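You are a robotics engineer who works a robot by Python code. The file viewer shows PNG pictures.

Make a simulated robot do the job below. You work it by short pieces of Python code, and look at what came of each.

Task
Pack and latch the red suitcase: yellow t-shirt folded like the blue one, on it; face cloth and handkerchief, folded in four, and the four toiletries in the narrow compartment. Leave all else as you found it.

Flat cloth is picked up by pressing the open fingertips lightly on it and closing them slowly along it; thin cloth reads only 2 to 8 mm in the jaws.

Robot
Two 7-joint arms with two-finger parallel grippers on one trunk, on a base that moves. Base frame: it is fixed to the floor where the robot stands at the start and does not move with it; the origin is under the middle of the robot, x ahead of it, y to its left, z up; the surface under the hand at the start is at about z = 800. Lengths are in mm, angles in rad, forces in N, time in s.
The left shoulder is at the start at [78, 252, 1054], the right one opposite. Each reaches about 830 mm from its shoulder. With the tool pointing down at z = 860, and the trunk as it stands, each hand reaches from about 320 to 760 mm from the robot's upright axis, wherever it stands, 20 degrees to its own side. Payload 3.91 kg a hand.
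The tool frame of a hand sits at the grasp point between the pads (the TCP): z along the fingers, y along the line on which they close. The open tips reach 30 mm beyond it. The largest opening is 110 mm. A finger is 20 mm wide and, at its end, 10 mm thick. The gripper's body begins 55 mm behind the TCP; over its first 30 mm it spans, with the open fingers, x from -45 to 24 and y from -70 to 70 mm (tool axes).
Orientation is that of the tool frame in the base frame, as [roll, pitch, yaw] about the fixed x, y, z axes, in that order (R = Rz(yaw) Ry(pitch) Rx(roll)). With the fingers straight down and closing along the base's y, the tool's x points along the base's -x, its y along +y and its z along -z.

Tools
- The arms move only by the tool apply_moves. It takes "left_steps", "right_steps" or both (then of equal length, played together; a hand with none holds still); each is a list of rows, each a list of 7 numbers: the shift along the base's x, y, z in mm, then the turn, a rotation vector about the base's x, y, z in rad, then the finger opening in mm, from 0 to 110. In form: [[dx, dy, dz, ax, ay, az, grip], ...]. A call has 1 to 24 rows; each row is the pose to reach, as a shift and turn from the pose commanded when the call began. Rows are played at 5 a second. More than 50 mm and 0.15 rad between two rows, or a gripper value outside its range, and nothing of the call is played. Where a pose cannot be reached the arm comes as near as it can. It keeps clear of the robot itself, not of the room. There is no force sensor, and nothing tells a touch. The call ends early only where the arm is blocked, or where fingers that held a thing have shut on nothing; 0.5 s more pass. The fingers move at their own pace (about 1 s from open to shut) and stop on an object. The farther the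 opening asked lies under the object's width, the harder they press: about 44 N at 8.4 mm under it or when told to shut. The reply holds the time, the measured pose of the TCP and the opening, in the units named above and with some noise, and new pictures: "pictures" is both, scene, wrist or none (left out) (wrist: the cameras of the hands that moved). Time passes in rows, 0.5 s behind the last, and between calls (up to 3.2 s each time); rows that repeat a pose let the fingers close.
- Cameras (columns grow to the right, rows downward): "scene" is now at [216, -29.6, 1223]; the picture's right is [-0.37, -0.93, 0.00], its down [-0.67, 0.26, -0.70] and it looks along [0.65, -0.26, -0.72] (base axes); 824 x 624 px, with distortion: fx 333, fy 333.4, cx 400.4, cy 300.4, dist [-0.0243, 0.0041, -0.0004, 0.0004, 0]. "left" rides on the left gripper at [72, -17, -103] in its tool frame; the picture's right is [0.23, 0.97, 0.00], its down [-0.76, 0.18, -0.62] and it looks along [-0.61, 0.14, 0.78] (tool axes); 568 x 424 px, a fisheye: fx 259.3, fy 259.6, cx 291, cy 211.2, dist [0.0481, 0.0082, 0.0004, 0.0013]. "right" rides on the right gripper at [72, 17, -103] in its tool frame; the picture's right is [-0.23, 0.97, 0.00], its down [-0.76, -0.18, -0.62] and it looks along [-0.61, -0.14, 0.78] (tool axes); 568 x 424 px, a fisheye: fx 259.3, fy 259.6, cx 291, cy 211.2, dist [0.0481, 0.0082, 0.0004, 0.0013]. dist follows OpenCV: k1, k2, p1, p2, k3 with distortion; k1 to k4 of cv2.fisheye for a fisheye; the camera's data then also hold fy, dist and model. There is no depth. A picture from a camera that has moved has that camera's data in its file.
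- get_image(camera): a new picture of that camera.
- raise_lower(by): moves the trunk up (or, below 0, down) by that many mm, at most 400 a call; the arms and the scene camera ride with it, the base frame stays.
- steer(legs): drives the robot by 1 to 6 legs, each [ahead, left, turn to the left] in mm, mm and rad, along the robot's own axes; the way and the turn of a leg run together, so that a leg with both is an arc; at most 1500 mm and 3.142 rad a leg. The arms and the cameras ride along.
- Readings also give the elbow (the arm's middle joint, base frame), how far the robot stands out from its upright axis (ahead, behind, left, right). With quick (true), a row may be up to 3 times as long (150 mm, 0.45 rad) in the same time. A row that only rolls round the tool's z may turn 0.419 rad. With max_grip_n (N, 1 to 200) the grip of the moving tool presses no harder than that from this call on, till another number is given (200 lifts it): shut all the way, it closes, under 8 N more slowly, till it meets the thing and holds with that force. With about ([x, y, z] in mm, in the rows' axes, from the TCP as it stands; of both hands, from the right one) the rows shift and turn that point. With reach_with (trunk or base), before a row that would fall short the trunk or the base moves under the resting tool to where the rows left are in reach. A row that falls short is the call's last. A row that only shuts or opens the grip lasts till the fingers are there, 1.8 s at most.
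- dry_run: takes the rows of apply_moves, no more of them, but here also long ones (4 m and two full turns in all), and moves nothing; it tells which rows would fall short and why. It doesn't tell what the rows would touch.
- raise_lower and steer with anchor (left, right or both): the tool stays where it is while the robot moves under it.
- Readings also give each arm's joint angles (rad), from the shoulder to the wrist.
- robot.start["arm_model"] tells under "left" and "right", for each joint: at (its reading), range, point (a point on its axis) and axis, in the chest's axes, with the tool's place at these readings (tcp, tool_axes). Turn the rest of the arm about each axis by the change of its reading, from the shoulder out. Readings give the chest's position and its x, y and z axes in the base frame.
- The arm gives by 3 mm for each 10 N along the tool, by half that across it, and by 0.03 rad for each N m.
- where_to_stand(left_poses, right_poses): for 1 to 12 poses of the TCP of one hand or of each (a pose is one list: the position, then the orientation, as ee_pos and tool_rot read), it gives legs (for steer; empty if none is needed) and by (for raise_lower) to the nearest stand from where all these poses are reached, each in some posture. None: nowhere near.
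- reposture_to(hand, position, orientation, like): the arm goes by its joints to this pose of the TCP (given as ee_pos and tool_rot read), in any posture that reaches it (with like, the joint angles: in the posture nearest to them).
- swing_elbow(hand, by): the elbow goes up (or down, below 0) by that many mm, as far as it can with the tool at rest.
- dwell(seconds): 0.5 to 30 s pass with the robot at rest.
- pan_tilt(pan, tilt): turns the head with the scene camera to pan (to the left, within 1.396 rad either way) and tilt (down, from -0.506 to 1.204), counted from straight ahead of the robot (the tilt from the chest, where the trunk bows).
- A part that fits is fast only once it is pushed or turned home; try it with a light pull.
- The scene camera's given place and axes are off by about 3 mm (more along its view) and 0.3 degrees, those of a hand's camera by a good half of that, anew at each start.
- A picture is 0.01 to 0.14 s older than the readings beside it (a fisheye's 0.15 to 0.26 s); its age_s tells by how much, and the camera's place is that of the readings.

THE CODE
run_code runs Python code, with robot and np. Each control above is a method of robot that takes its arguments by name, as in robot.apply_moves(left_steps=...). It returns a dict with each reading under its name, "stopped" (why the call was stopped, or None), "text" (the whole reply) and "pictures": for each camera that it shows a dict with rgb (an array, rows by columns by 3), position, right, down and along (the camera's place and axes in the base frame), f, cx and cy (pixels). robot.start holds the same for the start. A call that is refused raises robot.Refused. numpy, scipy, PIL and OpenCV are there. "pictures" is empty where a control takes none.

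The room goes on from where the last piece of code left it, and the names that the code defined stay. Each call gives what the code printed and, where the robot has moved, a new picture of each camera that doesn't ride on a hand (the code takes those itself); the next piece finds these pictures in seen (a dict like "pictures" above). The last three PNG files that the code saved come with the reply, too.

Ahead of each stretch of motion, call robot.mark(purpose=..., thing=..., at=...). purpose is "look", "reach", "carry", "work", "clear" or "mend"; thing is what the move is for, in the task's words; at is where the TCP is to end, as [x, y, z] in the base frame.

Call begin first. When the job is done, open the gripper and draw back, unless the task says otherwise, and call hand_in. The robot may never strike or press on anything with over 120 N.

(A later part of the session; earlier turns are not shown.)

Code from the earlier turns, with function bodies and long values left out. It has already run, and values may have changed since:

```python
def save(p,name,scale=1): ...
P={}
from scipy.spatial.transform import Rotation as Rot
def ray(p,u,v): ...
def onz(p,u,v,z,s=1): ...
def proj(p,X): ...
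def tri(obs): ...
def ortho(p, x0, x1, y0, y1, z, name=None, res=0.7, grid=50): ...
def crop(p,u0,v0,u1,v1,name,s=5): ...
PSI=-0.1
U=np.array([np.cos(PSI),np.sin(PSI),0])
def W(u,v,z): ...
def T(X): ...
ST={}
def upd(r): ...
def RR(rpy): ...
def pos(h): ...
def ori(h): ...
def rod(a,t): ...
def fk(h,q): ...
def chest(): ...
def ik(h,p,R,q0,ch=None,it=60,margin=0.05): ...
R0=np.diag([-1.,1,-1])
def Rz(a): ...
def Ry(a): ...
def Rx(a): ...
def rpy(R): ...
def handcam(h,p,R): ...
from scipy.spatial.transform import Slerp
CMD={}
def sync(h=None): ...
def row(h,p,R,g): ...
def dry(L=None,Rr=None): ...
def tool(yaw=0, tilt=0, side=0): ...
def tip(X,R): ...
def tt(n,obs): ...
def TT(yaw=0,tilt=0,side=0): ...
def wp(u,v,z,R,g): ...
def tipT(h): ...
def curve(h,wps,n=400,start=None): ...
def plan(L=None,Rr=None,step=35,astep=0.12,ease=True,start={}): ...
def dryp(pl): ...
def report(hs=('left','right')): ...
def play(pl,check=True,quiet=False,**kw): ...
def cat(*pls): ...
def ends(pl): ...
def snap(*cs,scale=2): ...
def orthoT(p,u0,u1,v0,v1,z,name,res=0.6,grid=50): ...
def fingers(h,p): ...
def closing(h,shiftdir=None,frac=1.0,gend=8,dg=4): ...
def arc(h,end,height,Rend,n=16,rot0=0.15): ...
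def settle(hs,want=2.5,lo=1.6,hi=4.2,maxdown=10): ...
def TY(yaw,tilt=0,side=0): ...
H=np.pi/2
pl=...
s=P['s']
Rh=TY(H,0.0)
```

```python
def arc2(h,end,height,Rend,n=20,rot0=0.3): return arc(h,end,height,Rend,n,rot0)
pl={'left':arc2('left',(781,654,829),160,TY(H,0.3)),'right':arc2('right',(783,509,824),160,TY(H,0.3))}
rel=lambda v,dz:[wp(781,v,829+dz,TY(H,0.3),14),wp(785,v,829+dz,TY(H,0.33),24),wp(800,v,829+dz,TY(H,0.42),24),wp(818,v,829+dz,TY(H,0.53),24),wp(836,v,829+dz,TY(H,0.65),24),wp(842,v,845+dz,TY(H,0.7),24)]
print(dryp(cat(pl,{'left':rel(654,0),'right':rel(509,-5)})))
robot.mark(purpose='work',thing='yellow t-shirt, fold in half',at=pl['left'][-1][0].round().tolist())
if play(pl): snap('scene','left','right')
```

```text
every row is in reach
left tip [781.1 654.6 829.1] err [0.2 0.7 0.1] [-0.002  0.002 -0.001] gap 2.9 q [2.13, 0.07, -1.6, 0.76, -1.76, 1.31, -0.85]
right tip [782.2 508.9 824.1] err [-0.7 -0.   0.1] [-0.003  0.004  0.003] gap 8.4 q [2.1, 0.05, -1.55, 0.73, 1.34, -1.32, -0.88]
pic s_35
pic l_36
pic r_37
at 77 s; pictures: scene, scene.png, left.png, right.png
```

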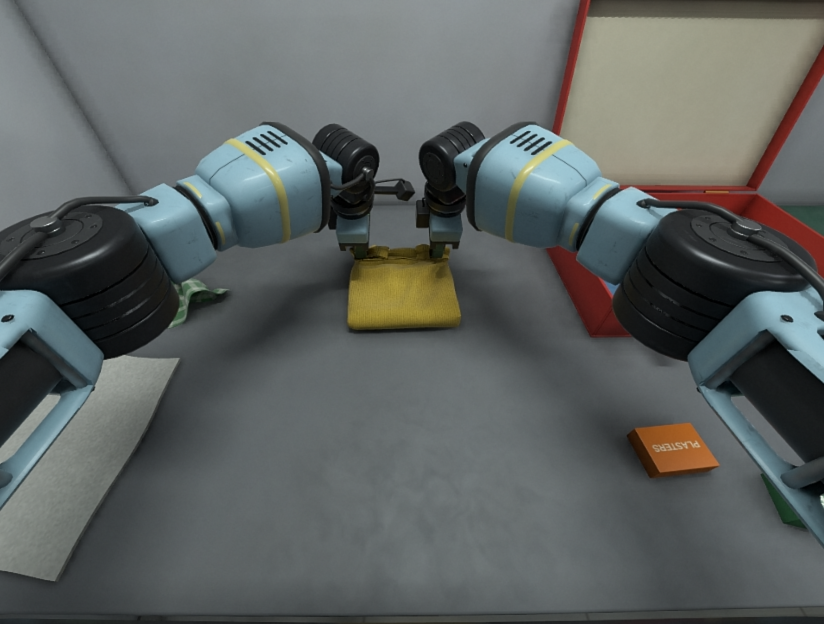

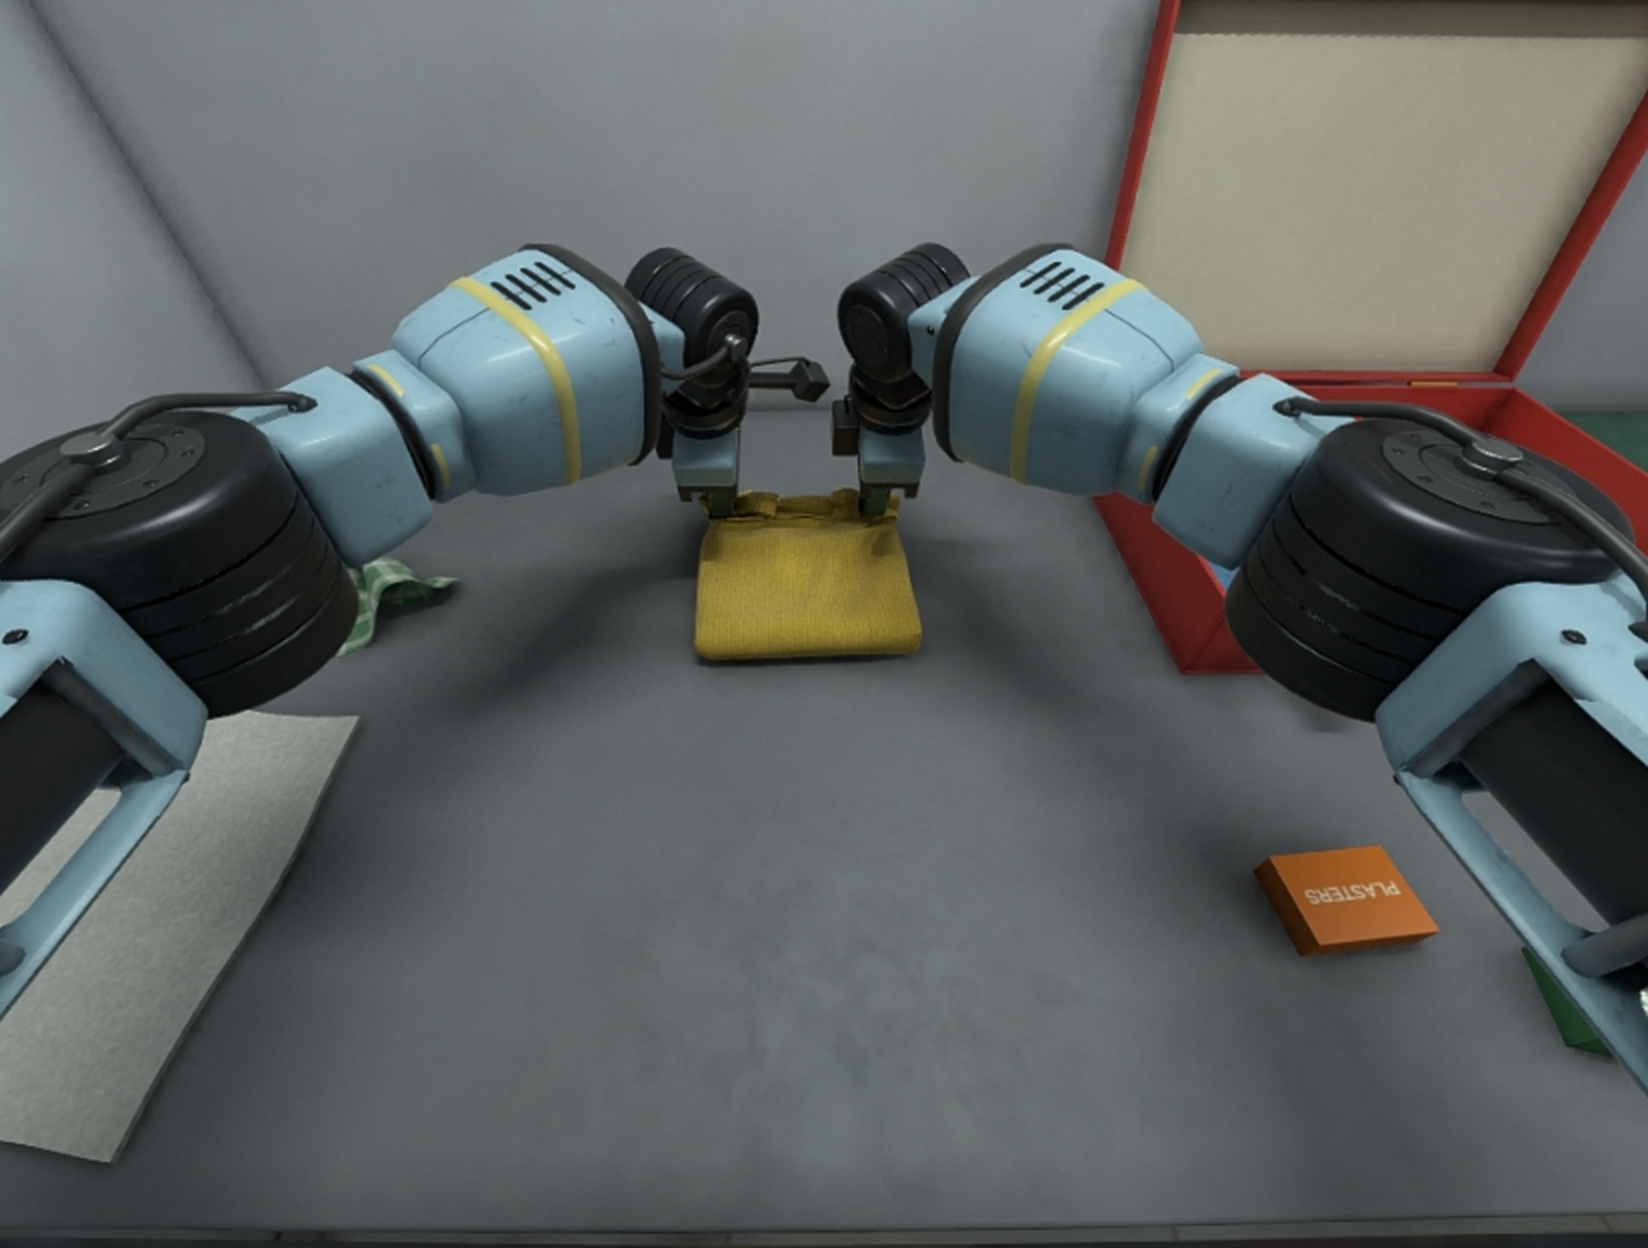

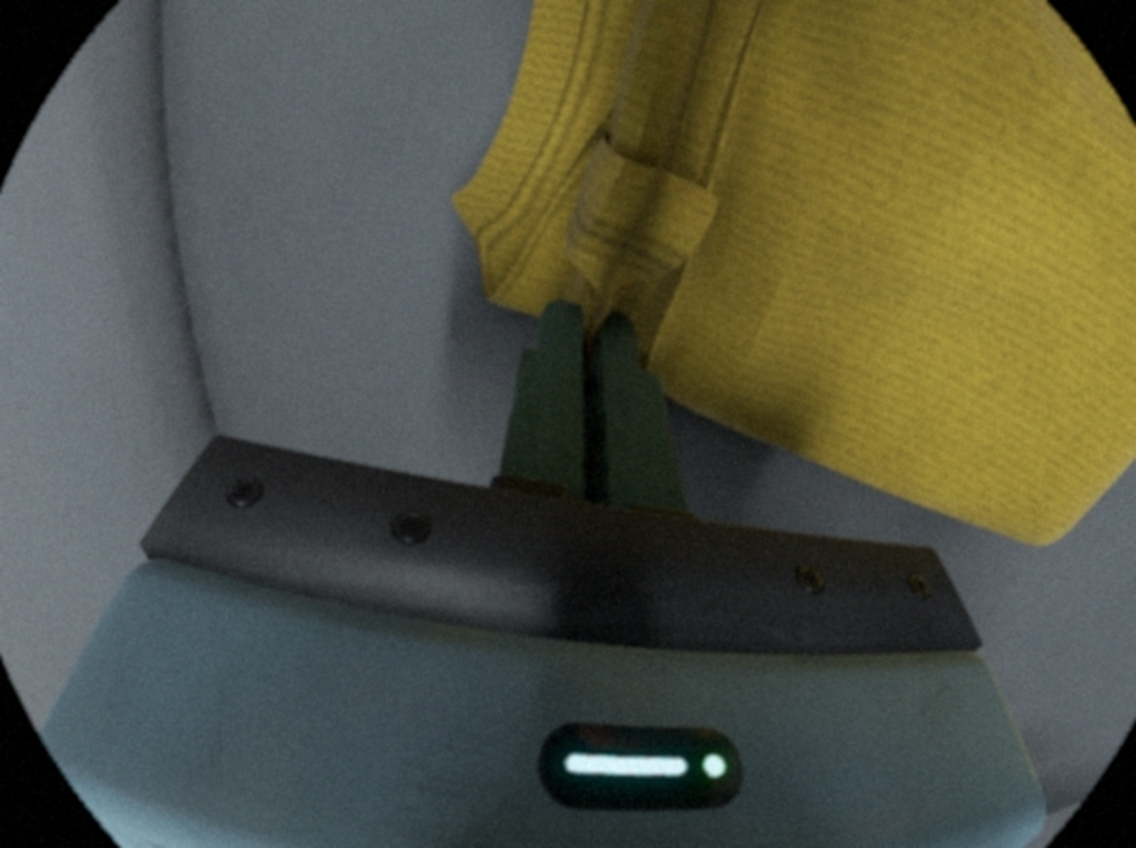

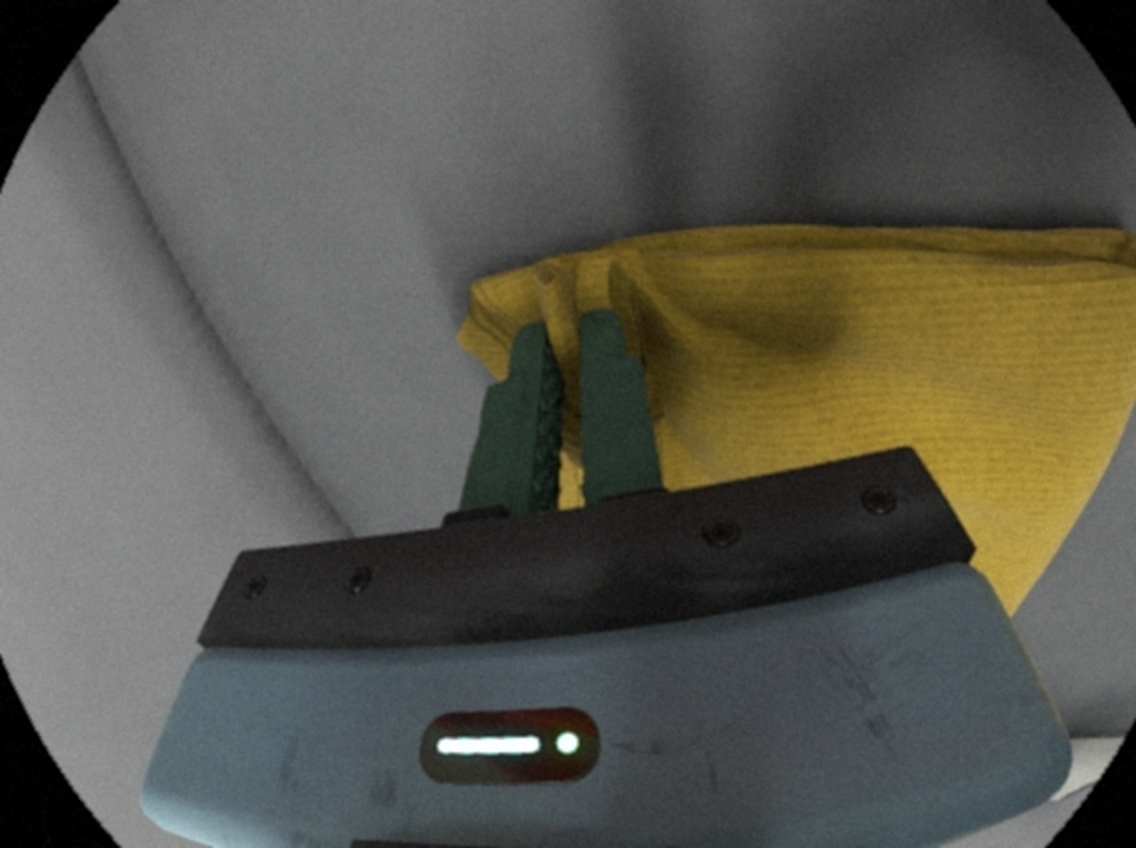

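```python
s=P['s']
for q,z in[((700,658),806),((918,653),806),((695,640),815),((922,635),815),((808,655),806)]: print(q,T(onz(s,*q,z,2)))
def rel(v,dz,dv): return [wp(781,v,829+dz,TY(H,0.3),14),wp(784,v,828+dz,TY(H,0.32),26),wp(797,v+dv/2,827+dz,TY(H,0.4),26),wp(814,v+dv,828+dz,TY(H,0.5),26),wp(831,v+dv,829+dz,TY(H,0.6),26),wp(848,v+dv,831+dz,TY(H,0.72),26),wp(850,v+dv,850+dz,TY(H,0.74),28),wp(830,v+dv,885+dz,TY(H,0.66),34)]
pl={'left':rel(654,0,-6),'right':rel(509,-5,3)}
robot.mark(purpose='clear',thing='yellow t-shirt',at=pl['left'][-1][0].round().tolist())
if play(pl): snap('scene','left','right')
```

```text
(700, 658) [613.2 663.7 806. ]
(918, 653) [617.  486.6 806. ]
(695, 640) [624.6 667.9 815. ]
(922, 635) [628.5 483.  815. ]
(808, 655) [615.6 576.2 806. ]
left tip [829.4 649.1 885.1] err [-0.6  1.1  0.1] [ 0.002  0.    -0.005] gap 34.0 q [2.19, 0.13, -1.67, 0.94, -2.0, 1.09, -0.63]
right tip [829.6 512.  880.5] err [-0.5  0.1  0.5] [-0.002 -0.001 -0.003] gap 34.2 q [2.16, 0.14, -1.62, 0.94, 1.1, -1.11, -0.65]
pic s_38
pic l_39
pic r_40
at 80 s; pictures: scene, scene.png, left.png, right.png
```

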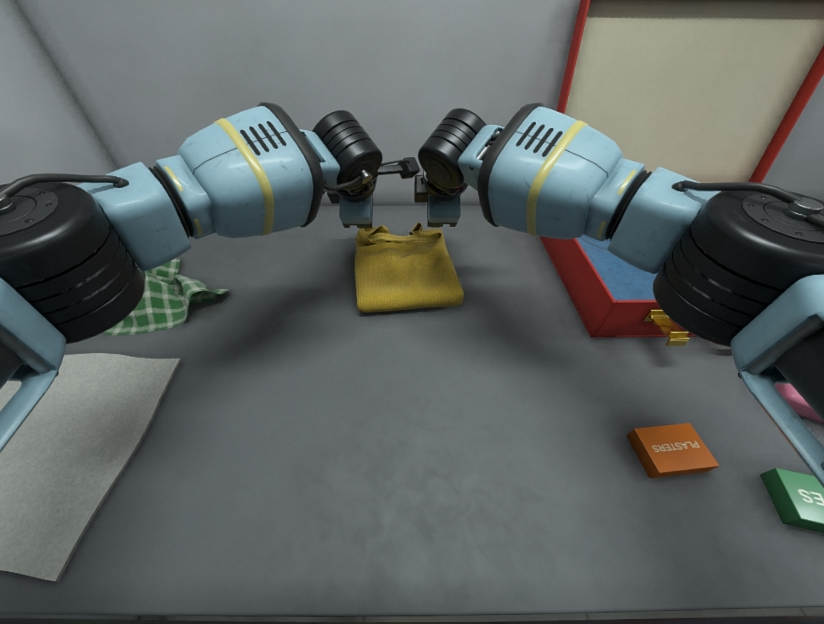

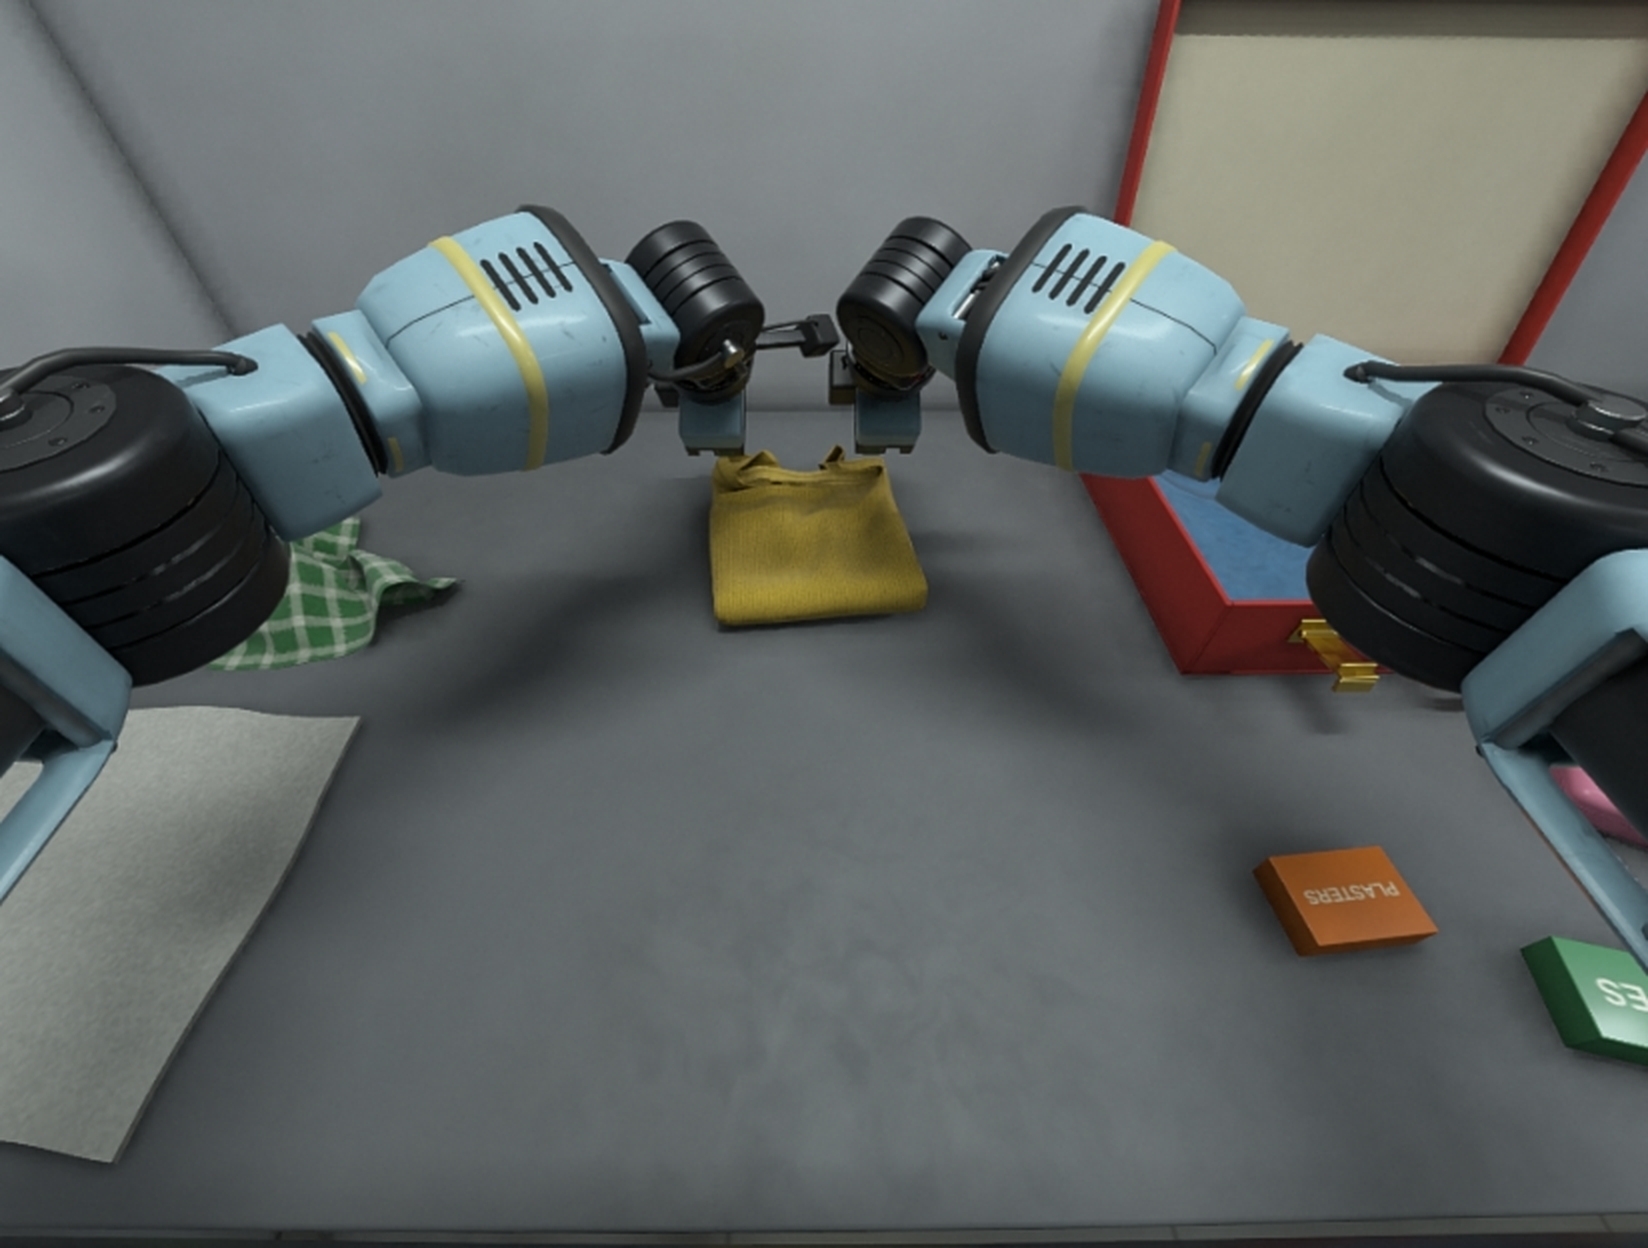

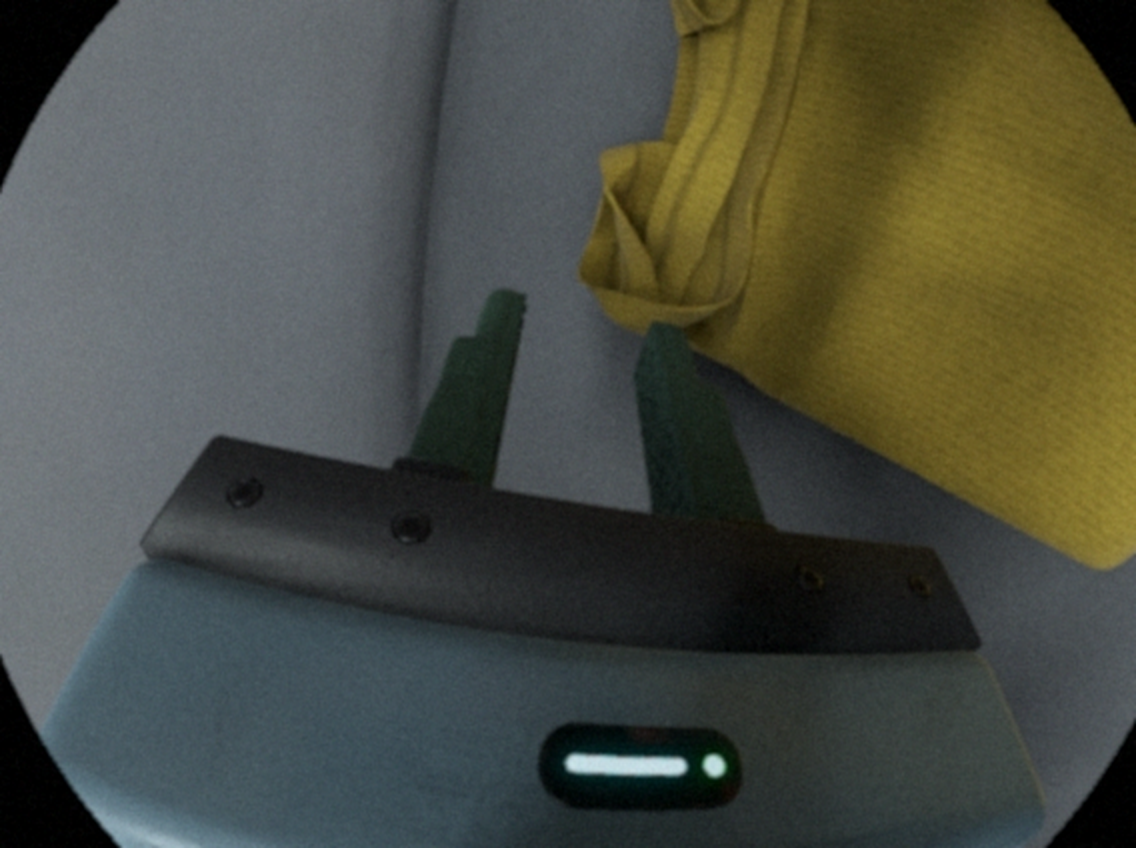

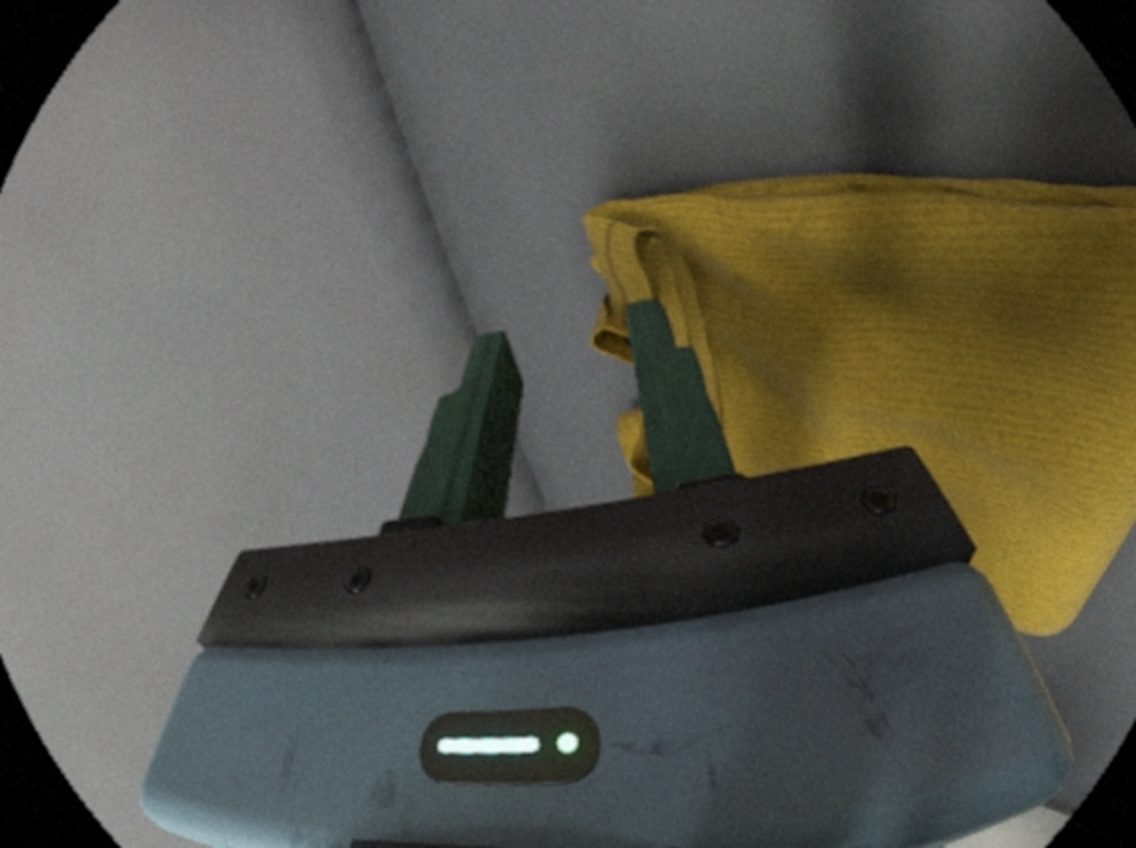

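```python
s,l,r_=P['s'],P['l'],P['r']
crop(s,345,210,475,320,'c1.png',9)
for q,z in[((720,626),806),((926,609),806),((714,608),815),((928,592),815),((712,480),810),((888,470),810)]: print(q,T(onz(s,*q,z,2)))
tt('ridge R',[(s,838,447,2),(r_,597,343,2)])
tt('ridge L',[(s,765,451,2),(l,603,155,2)])
tt('hem mid',[(s,800,484,2),(l,783,110,2)])
tt('corner L',[(s,716,612,2),(l,1110,568,2),(r_,1045,633,2)])
print([T(onz(r_,*q,803,2)).tolist() for q in[(586,215),(700,190),(860,175),(1130,188)]])
print([T(onz(l,*q,815,2)).tolist() for q in[(580,275),(670,140),(680,40),(620,322),(750,382)]])
orthoT(s,600,950,430,720,815,'o1.png',0.4,20)
```

```text
(720, 626) [648.5 650.4 806. ]
(926, 609) [666.9 473.1 806. ]
(714, 608) [661.  655.6 815. ]
(928, 592) [678.7 470.9 815. ]
(712, 480) [852.8 674.3 810. ]
(888, 470) [869.5 486.4 810. ]
ridge R [859.5 541.8 844.4] [0.8, 0.8]
ridge L [876.  613.2 828.6] [5.2, 5.2]
hem mid [812.6 576.9 833.4] [4.5, 4.5]
corner L [648.4 650.  826. ] [2.7, 7.4, 7.8]
[[885.1, 503.1, 803.0], [827.4, 492.3, 803.0], [768.6, 484.7, 803.0], [688.3, 478.1, 803.0]]
[[880.2, 664.6, 815.0], [856.1, 595.8, 815.0], [863.7, 558.4, 815.0], [854.1, 675.8, 815.0], [791.5, 669.9, 815.0]]
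at 80 s; pictures: c1.png, o1.png
```

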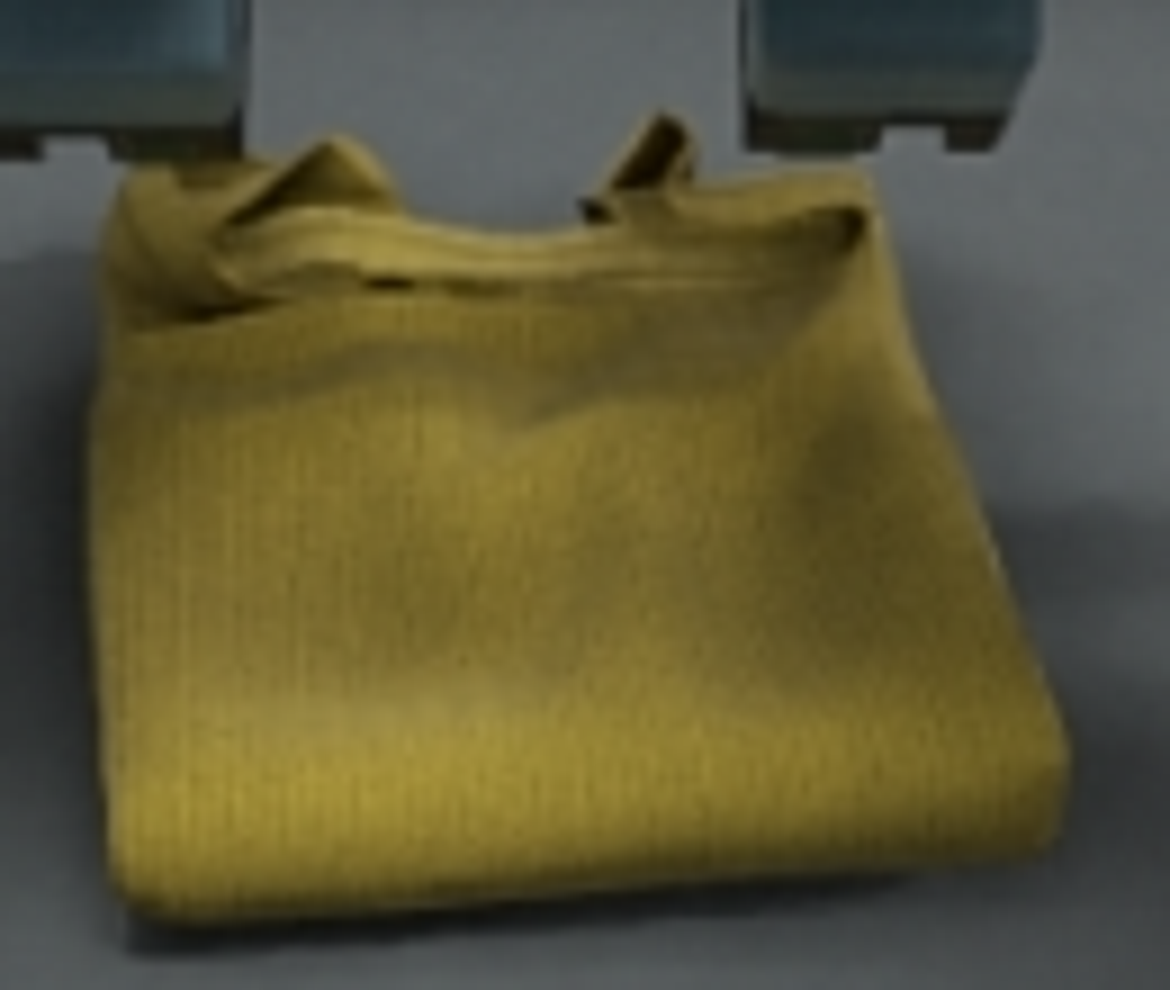

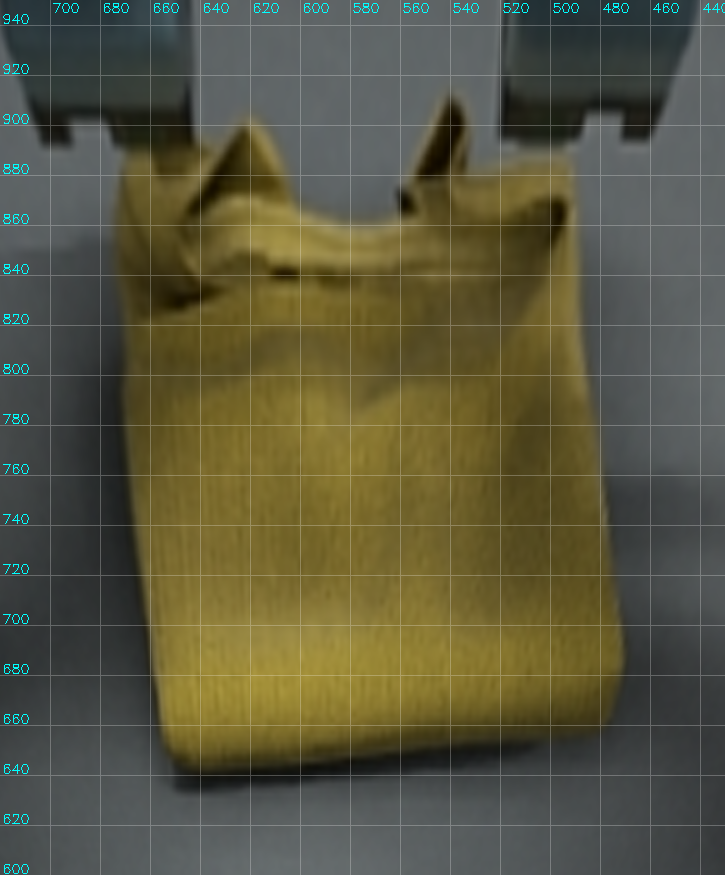

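```python
def TB(a,yaw,tilt): return Rz(PSI+a)@Ry(-tilt)@Rz(yaw)@R0
Rp=TB(0.085,H,0.13)
pl=plan([wp(700,760,930,TY(H*0.6,0.35),40),wp(540,830,950,TY(0.1,0.1),40)],[wp(740,540,890,TY(H,0.35),50),wp(664,563,850,Rp,52)],step=40)
robot.mark(purpose='reach',thing='yellow t-shirt, middle of the fold',at=pl['right'][-1][0].round().tolist())
if play(pl): snap('scene','right')
```

```text
left tip [540.2 830.4 949.8] err [ 0.3  0.4 -0.2] [-0.001  0.003 -0.002] gap 40.1 q [2.45, 0.92, -1.61, 1.96, -1.4, 1.65, -1.99]
right tip [664.3 562.5 849.9] err [ 0.3 -0.4 -0.1] [-0.004  0.     0.003] gap 51.2 q [2.15, 0.16, -1.55, 1.22, 1.46, -1.53, -0.61]
pic s_41
pic r_42
at 83 s; pictures: scene, scene.png, right.png
```

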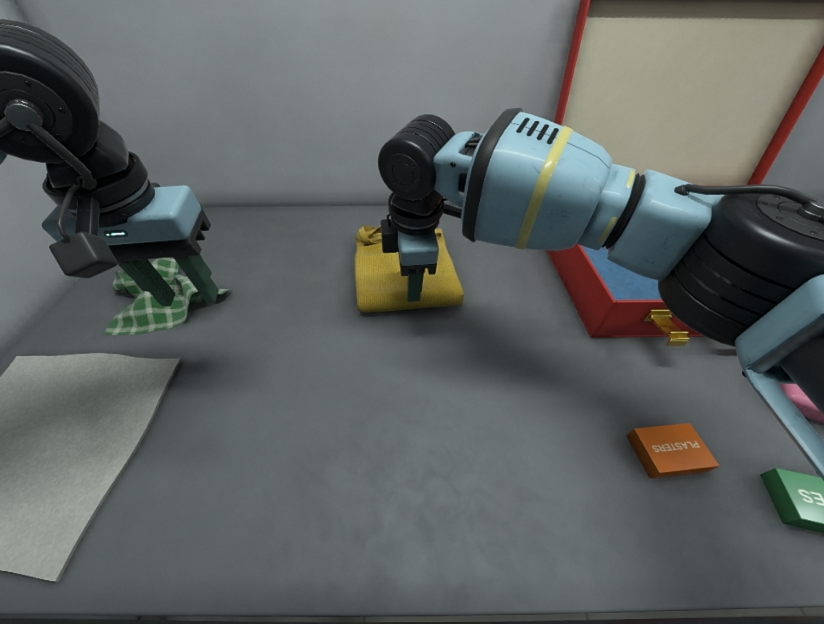

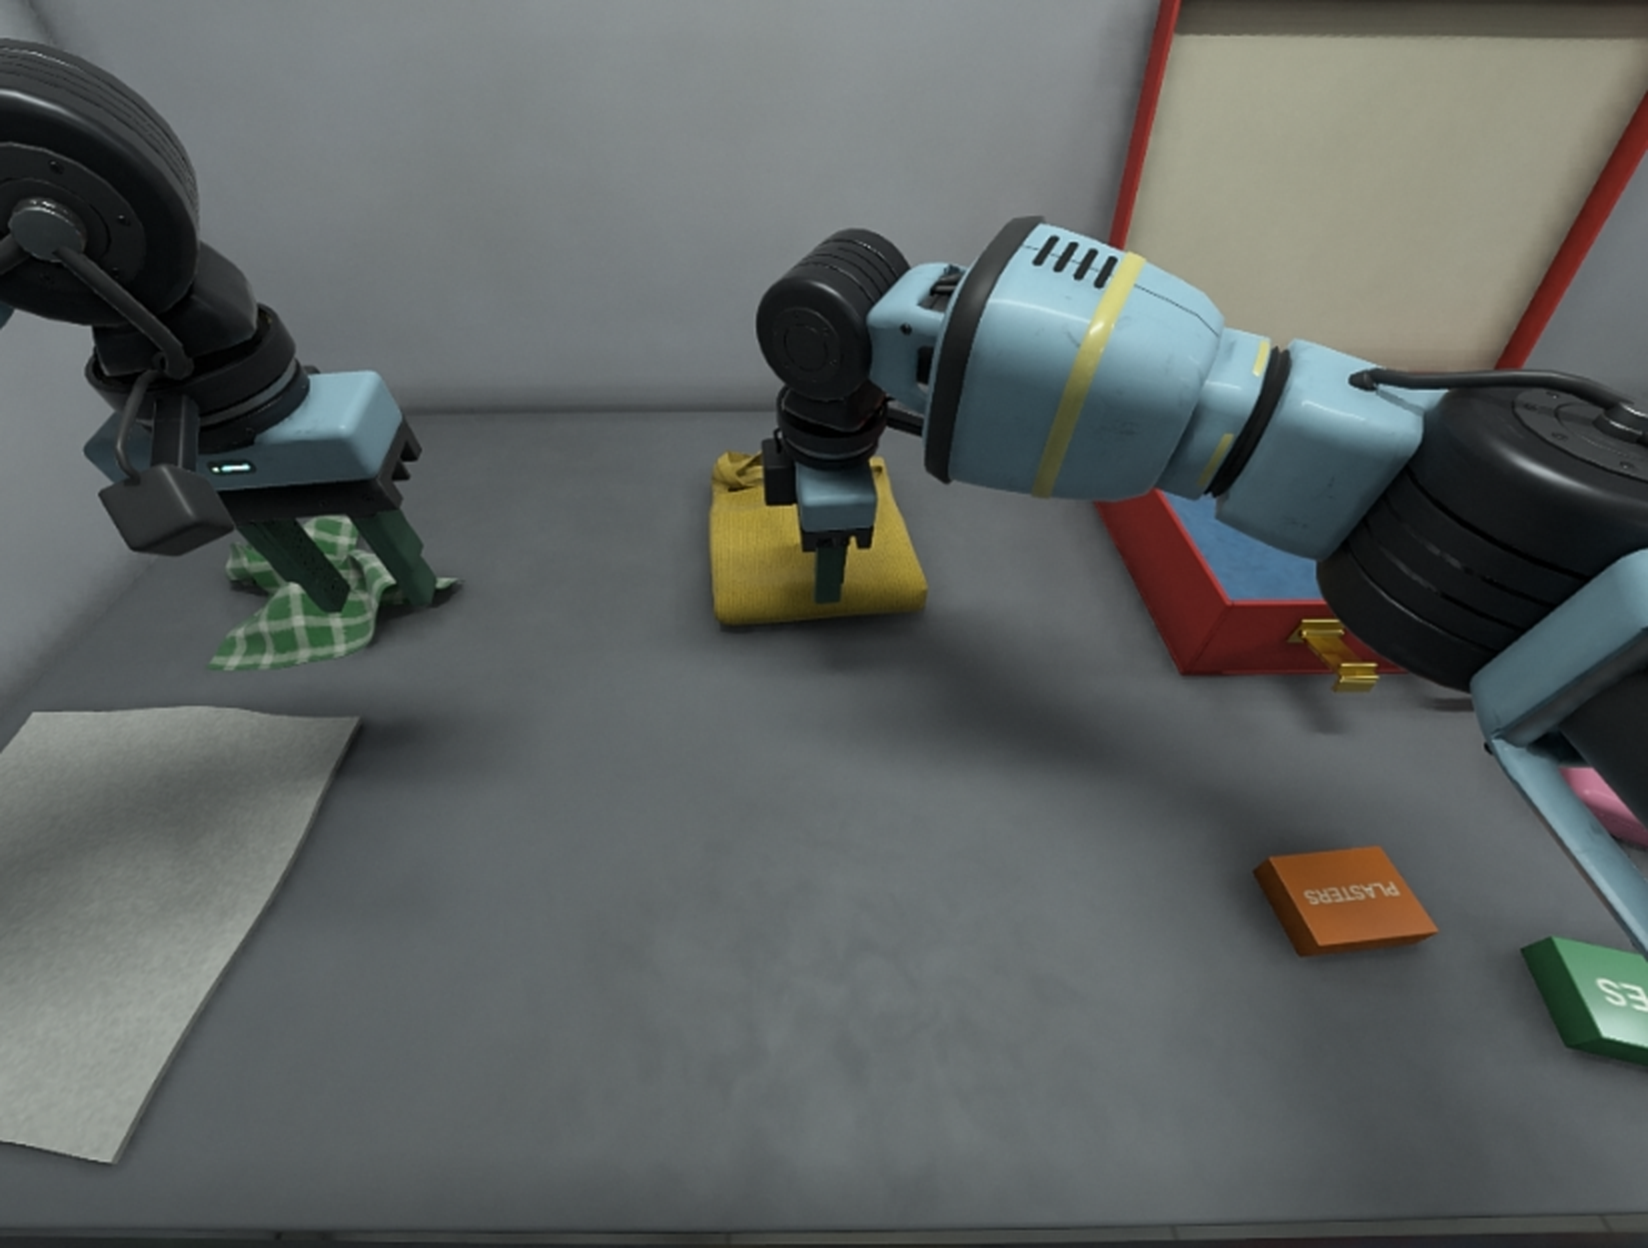

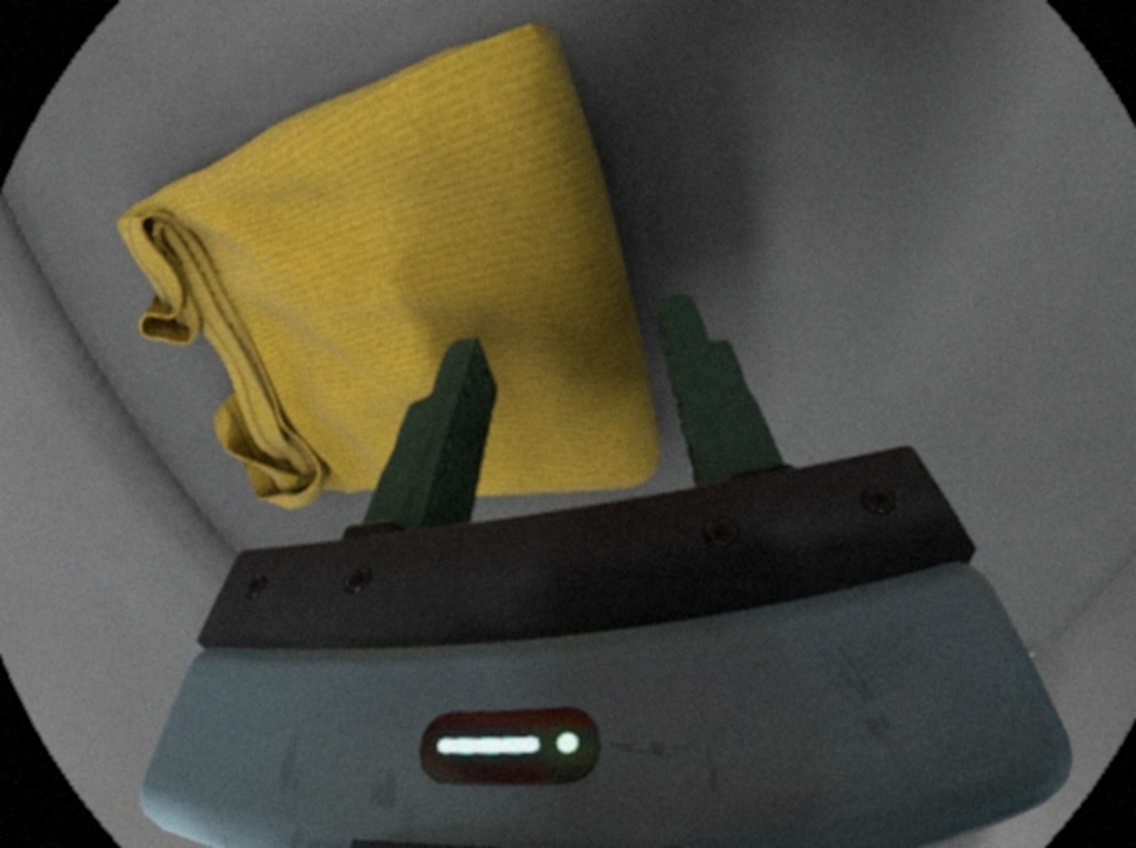

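```python
print([T(onz(P['r'],*q,812,2)).tolist() for q in[(535,24),(556,38),(600,160),(630,290),(655,420),(655,470),(600,491)]])
# reach of the laying, from a stand at u=95,v=390 (expressed for the present stand)
du,dv=46-95,586-390
seq=[wp(685,563,810,TB(.085,H,0.3),0),wp(720,540,950,TY(H,0.3),0),wp(700,480,1100,TY(H/2,0.5),0),wp(680,400,1140,TY(0,0.6),0),wp(680,340,1140,TY(-H/2,0.6),0),wp(700,340,1140,TY(-H,0.6),0)]
print(dry(None,seq))
for tl in(0.5,0.6,0.7):
  print(tl,dry(None,seq+[wp(860+du,143+dv,1110,TY(-H,tl),0),wp(850+du,143+dv,1040,TY(-H,tl),0),wp(750+du,143+dv,940,TY(-H,tl),0),wp(650+du,143+dv,850,TY(-H,0.7),0)])[:300])
```

```text
[[671.1, 475.1, 812.0], [665.6, 480.3, 812.0], [657.6, 519.7, 812.0], [652.8, 566.3, 812.0], [647.4, 625.8, 812.0], [648.8, 655.1, 812.0], [675.8, 668.8, 812.0]]
right hand would fall short: row 6 (row 6: joint 7 at its end (1 is at the shoulder); short by 4.0 mm and 0.942 rad; another posture of the arm reaches the last pose; with reach_with the robot looks for a place from which the rows are in reach)
0.5 right hand would fall short: row 6, 7, 8, 9, 10 (row 6: joint 7 at its end (1 is at the shoulder); short by 4.0 mm and 0.942 rad; another posture of the arm reaches the last pose; with reach_with the robot looks for a place from which the rows are in reach)
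0.6 right hand would fall short: row 6, 7, 8, 9, 10 (row 6: joint 7 at its end (1 is at the shoulder); short by 4.0 mm and 0.942 rad; another posture of the arm reaches the last pose; with reach_with the robot looks for a place from which the rows are in reach)
0.7 right hand would fall short: row 6, 7, 8, 9, 10 (row 6: joint 7 at its end (1 is at the shoulder); short by 4.0 mm and 0.942 rad; another posture of the arm reaches the last pose; with reach_with the robot looks for a place from which the rows are in reach)
at 83 s; pictures: scene
```

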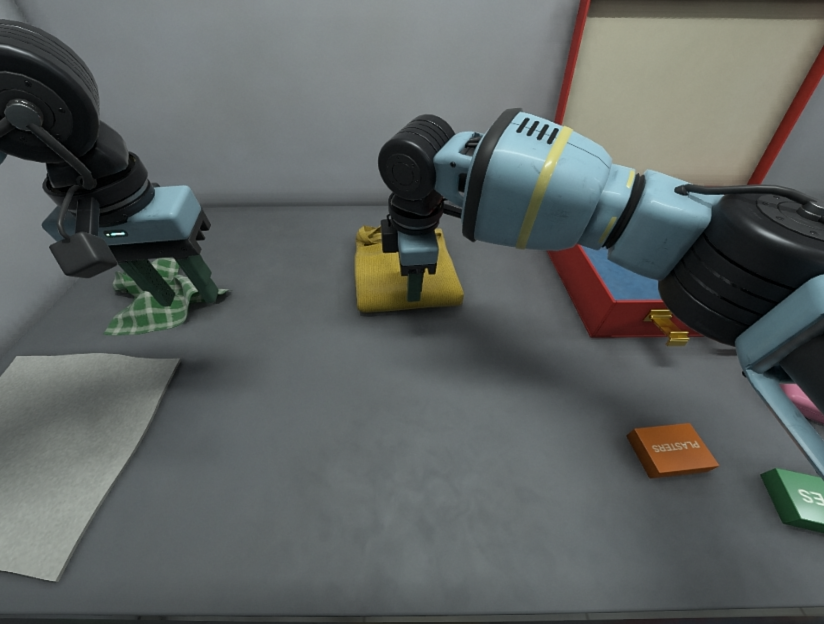

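```python
def trace(h,wps,q=None,ch=None,n=6,verbose=True):
    q=np.array(ST[h+'_joint angles']) if q is None else np.array(q)
    prev=CMD[h]
    for w in wps:
        sl=Slerp([0,1],Rot.from_matrix([prev[1],w[1]]))
        for s in np.linspace(0,1,n+1)[1:]:
            q,e,a,pts=ik(h,prev[0]+(w[0]-prev[0])*s,sl(s).as_matrix(),q,ch,margin=0.02)
        if verbose: print(T(w[0]),q.round(2),round(e,1),round(a,2),'elbow',T(pts[3]))
        prev=w
    return q
trace('right',seq+[wp(860+du,143+dv,1110,TY(-H,.6),0),wp(850+du,143+dv,1040,TY(-H,.6),0),wp(750+du,143+dv,940,TY(-H,.6),0),wp(650+du,143+dv,850,TY(-H,0.7),0)])
for k in(4,5):
    print(dry(None,seq[:k]+[wp(690,340,1140,TY(-y,0.6),0) for y in np.arange(0.8,1.7,0.1)])[:200])
```

```text
[676.2 562.2 838.7] [ 2.1   0.19 -1.61  1.31  1.28 -1.36 -0.51] 0.0 0.0 elbow [ 456.3  296.6 1039.4]
[711.1 540.  978.7] [ 2.3   0.15 -1.5   1.09  1.43 -1.55 -0.64] 0.0 0.0 elbow [ 453.4  311.5 1110.3]
[ 685.6  480.  1126.3] [ 2.5   0.33 -1.39  1.3   1.41 -1.66  0.15] 0.0 0.0 elbow [ 425.3  250.4 1174.7]
[ 663.1  400.  1164.8] [ 2.53  0.56 -1.31  1.49  1.38 -1.69  0.89] 0.1 0.0 elbow [ 396.6  180.1 1173.9]
[ 663.1  340.  1164.8] [ 2.49  0.68 -1.26  1.51  1.37 -1.71  1.57] 0.1 0.0 elbow [ 380.7  145.2 1158.1]
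[ 683.1  340.  1164.8] [ 2.46  0.63 -1.22  1.42  1.32 -1.71  2.3 ] 0.1 0.0 elbow [ 391.4  158.1 1153.5]
[ 794.1  339.  1134.8] [ 2.43  0.37 -1.28  0.83  1.24 -1.5   2.  ] 0.1 0.0 elbow [ 429.4  238.5 1153.5]
[ 784.1  339.  1064.8] [ 2.3   0.5  -1.3   1.1   1.2  -1.44  2.14] 0.1 0.0 elbow [ 425.2  198.5 1110.7]
[684.1 339.  964.8] [ 2.11  0.8  -1.34  1.75  1.11 -1.42  2.5 ] 0.0 0.0 elbow [ 376.3  113.7 1055.2]
[581.7 339.  872.9] [ 1.91  1.02 -1.43  2.23  0.78 -1.35  2.83] 0.0 0.0 elbow [ 318.3   64.4 1013.2]
right hand would fall short: row 12, 13 (row 12: joint 7 at its end (1 is at the shoulder); short by 0.0 mm and 1.012 rad; another posture of the arm reaches the last pose; with reach_with the robot l
right hand would fall short: row 13, 14 (row 13: joint 7 at its end (1 is at the shoulder); short by 0.0 mm and 1.012 rad; another posture of the arm reaches the last pose; with reach_with the robot l
at 83 s; pictures: scene
```

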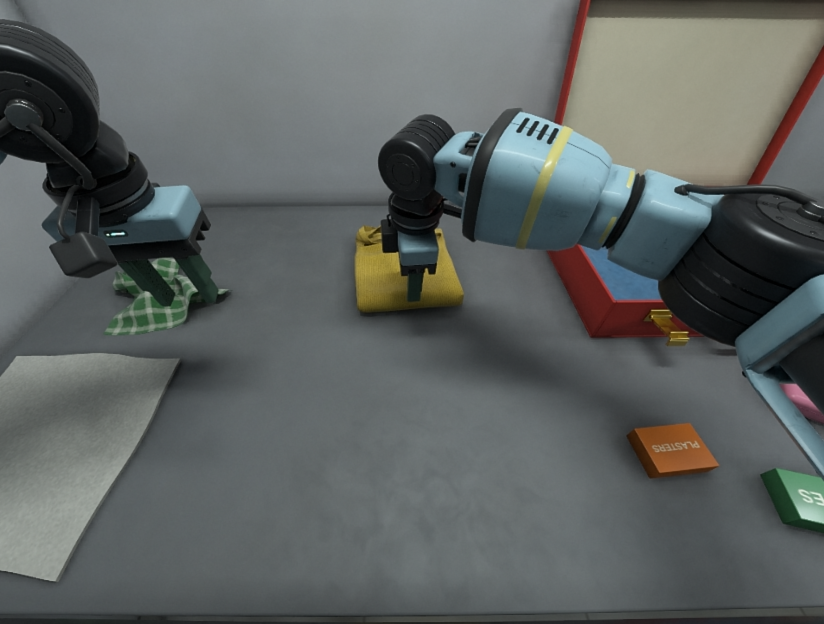

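```python
def rows(h,ws):
    out=[];prev=np.zeros(3)
    for w in ws:
        r=row(h,*w);v=np.array(r[3:6]);n=np.linalg.norm(v)
        if n>1e-6:
            alt=v*(n-2*np.pi)/n
            if np.linalg.norm(alt-prev)<np.linalg.norm(v-prev): v=alt
        r[3:6]=v.round(4).tolist();prev=v;out.append(r)
    return out
def dry(L=None,Rr=None):
    kw={}
    if L: kw['left_steps']=rows('left',L)
    if Rr: kw['right_steps']=rows('right',Rr)
    try: return robot.dry_run(**kw)['text']
    except robot.Refused as ex: return 'refused '+str(ex)
def play(pl,check=True,quiet=False,**kw):
    if check:
        t=dryp(pl)
        if 'every row is in reach' not in t or 'short' in t: print('NOT PLAYED:',t);return False
    n=len(next(iter(pl.values())));nch=int(np.ceil(n/24));b=np.linspace(0,n,nch+1).round().astype(int)
    for i0,i1 in zip(b[:-1],b[1:]):
        r=robot.apply_moves(**{h+'_steps':rows(h,ws[i0:i1]) for h,ws in pl.items()},**kw);upd(r)
        if r['stopped'] or 'short' in r['text']:
            print('STOPPED',r['stopped'],r['text']);
            for h in pl: CMD[h]=(pos(h),ori(h),pl[h][i1-1][2])
            return False
        for h,ws in pl.items(): CMD[h]=ws[i1-1]
    if not quiet: report(list(pl))
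    return True
for u0,v0 in((46,400),(70,370),(46,340)):
  du,dv=46-u0,586-v0
  print(u0,v0,dry(None,seq+[wp(860+du,143+dv,1110,TY(-H,.65),0),wp(850+du,143+dv,1040,TY(-H,.65),0),wp(750+du,143+dv,940,TY(-H,.65),0),wp(650+du,143+dv,850,TY(-H,0.7),0),wp(610+du,143+dv,890,TY(-H,0.7),0)])[:300])
```

```text
46 400 every row is in reach
70 370 every row is in reach
46 340 right hand would fall short: row 7 (row 7: the arm is stretched; short by 6.0 mm and 0.0 rad; another posture of the arm reaches the last pose; with reach_with the robot looks for a place from which the rows are in reach)
at 83 s; pictures: scene
```

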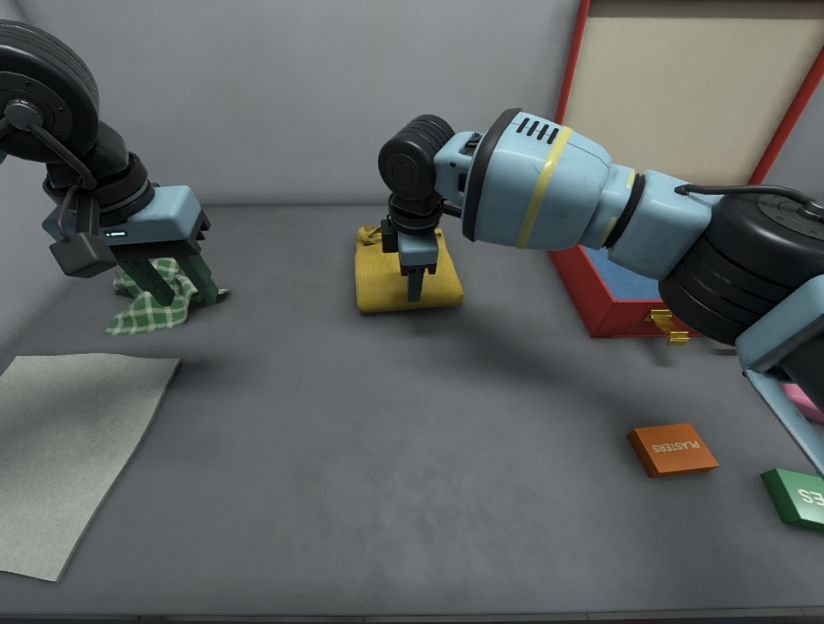

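```python
Rp=TB(0.09,H,0.13)
robot.mark(purpose='reach',thing='yellow t-shirt, middle of the fold',at=W(665,569,835).round().tolist())
play(plan(None,[wp(668,569,830,Rp,52),wp(668,569,806,Rp,52)],step=10));settle(['right'],want=3,maxdown=6);snap('right')
```

```text
right tip [668.  569.2 806.6] err [-0.   0.3  0.6] [-0.004 -0.001 -0.002] gap 51.2 q [2.08, 0.13, -1.57, 1.18, 1.41, -1.47, -0.61]
right tip [668.  569.2 804.6] err [-0.1  0.3  1.6] [-0.003 -0.003 -0.002] gap 51.2 q [2.08, 0.13, -1.57, 1.18, 1.41, -1.46, -0.61]
right tip [667.7 569.1 803.6] err [-0.4  0.2  2. ] [-0.003 -0.005 -0.002] gap 51.2 q [2.08, 0.13, -1.57, 1.18, 1.4, -1.46, -0.61]
pic r_43
at 86 s; pictures: scene, right.png
```

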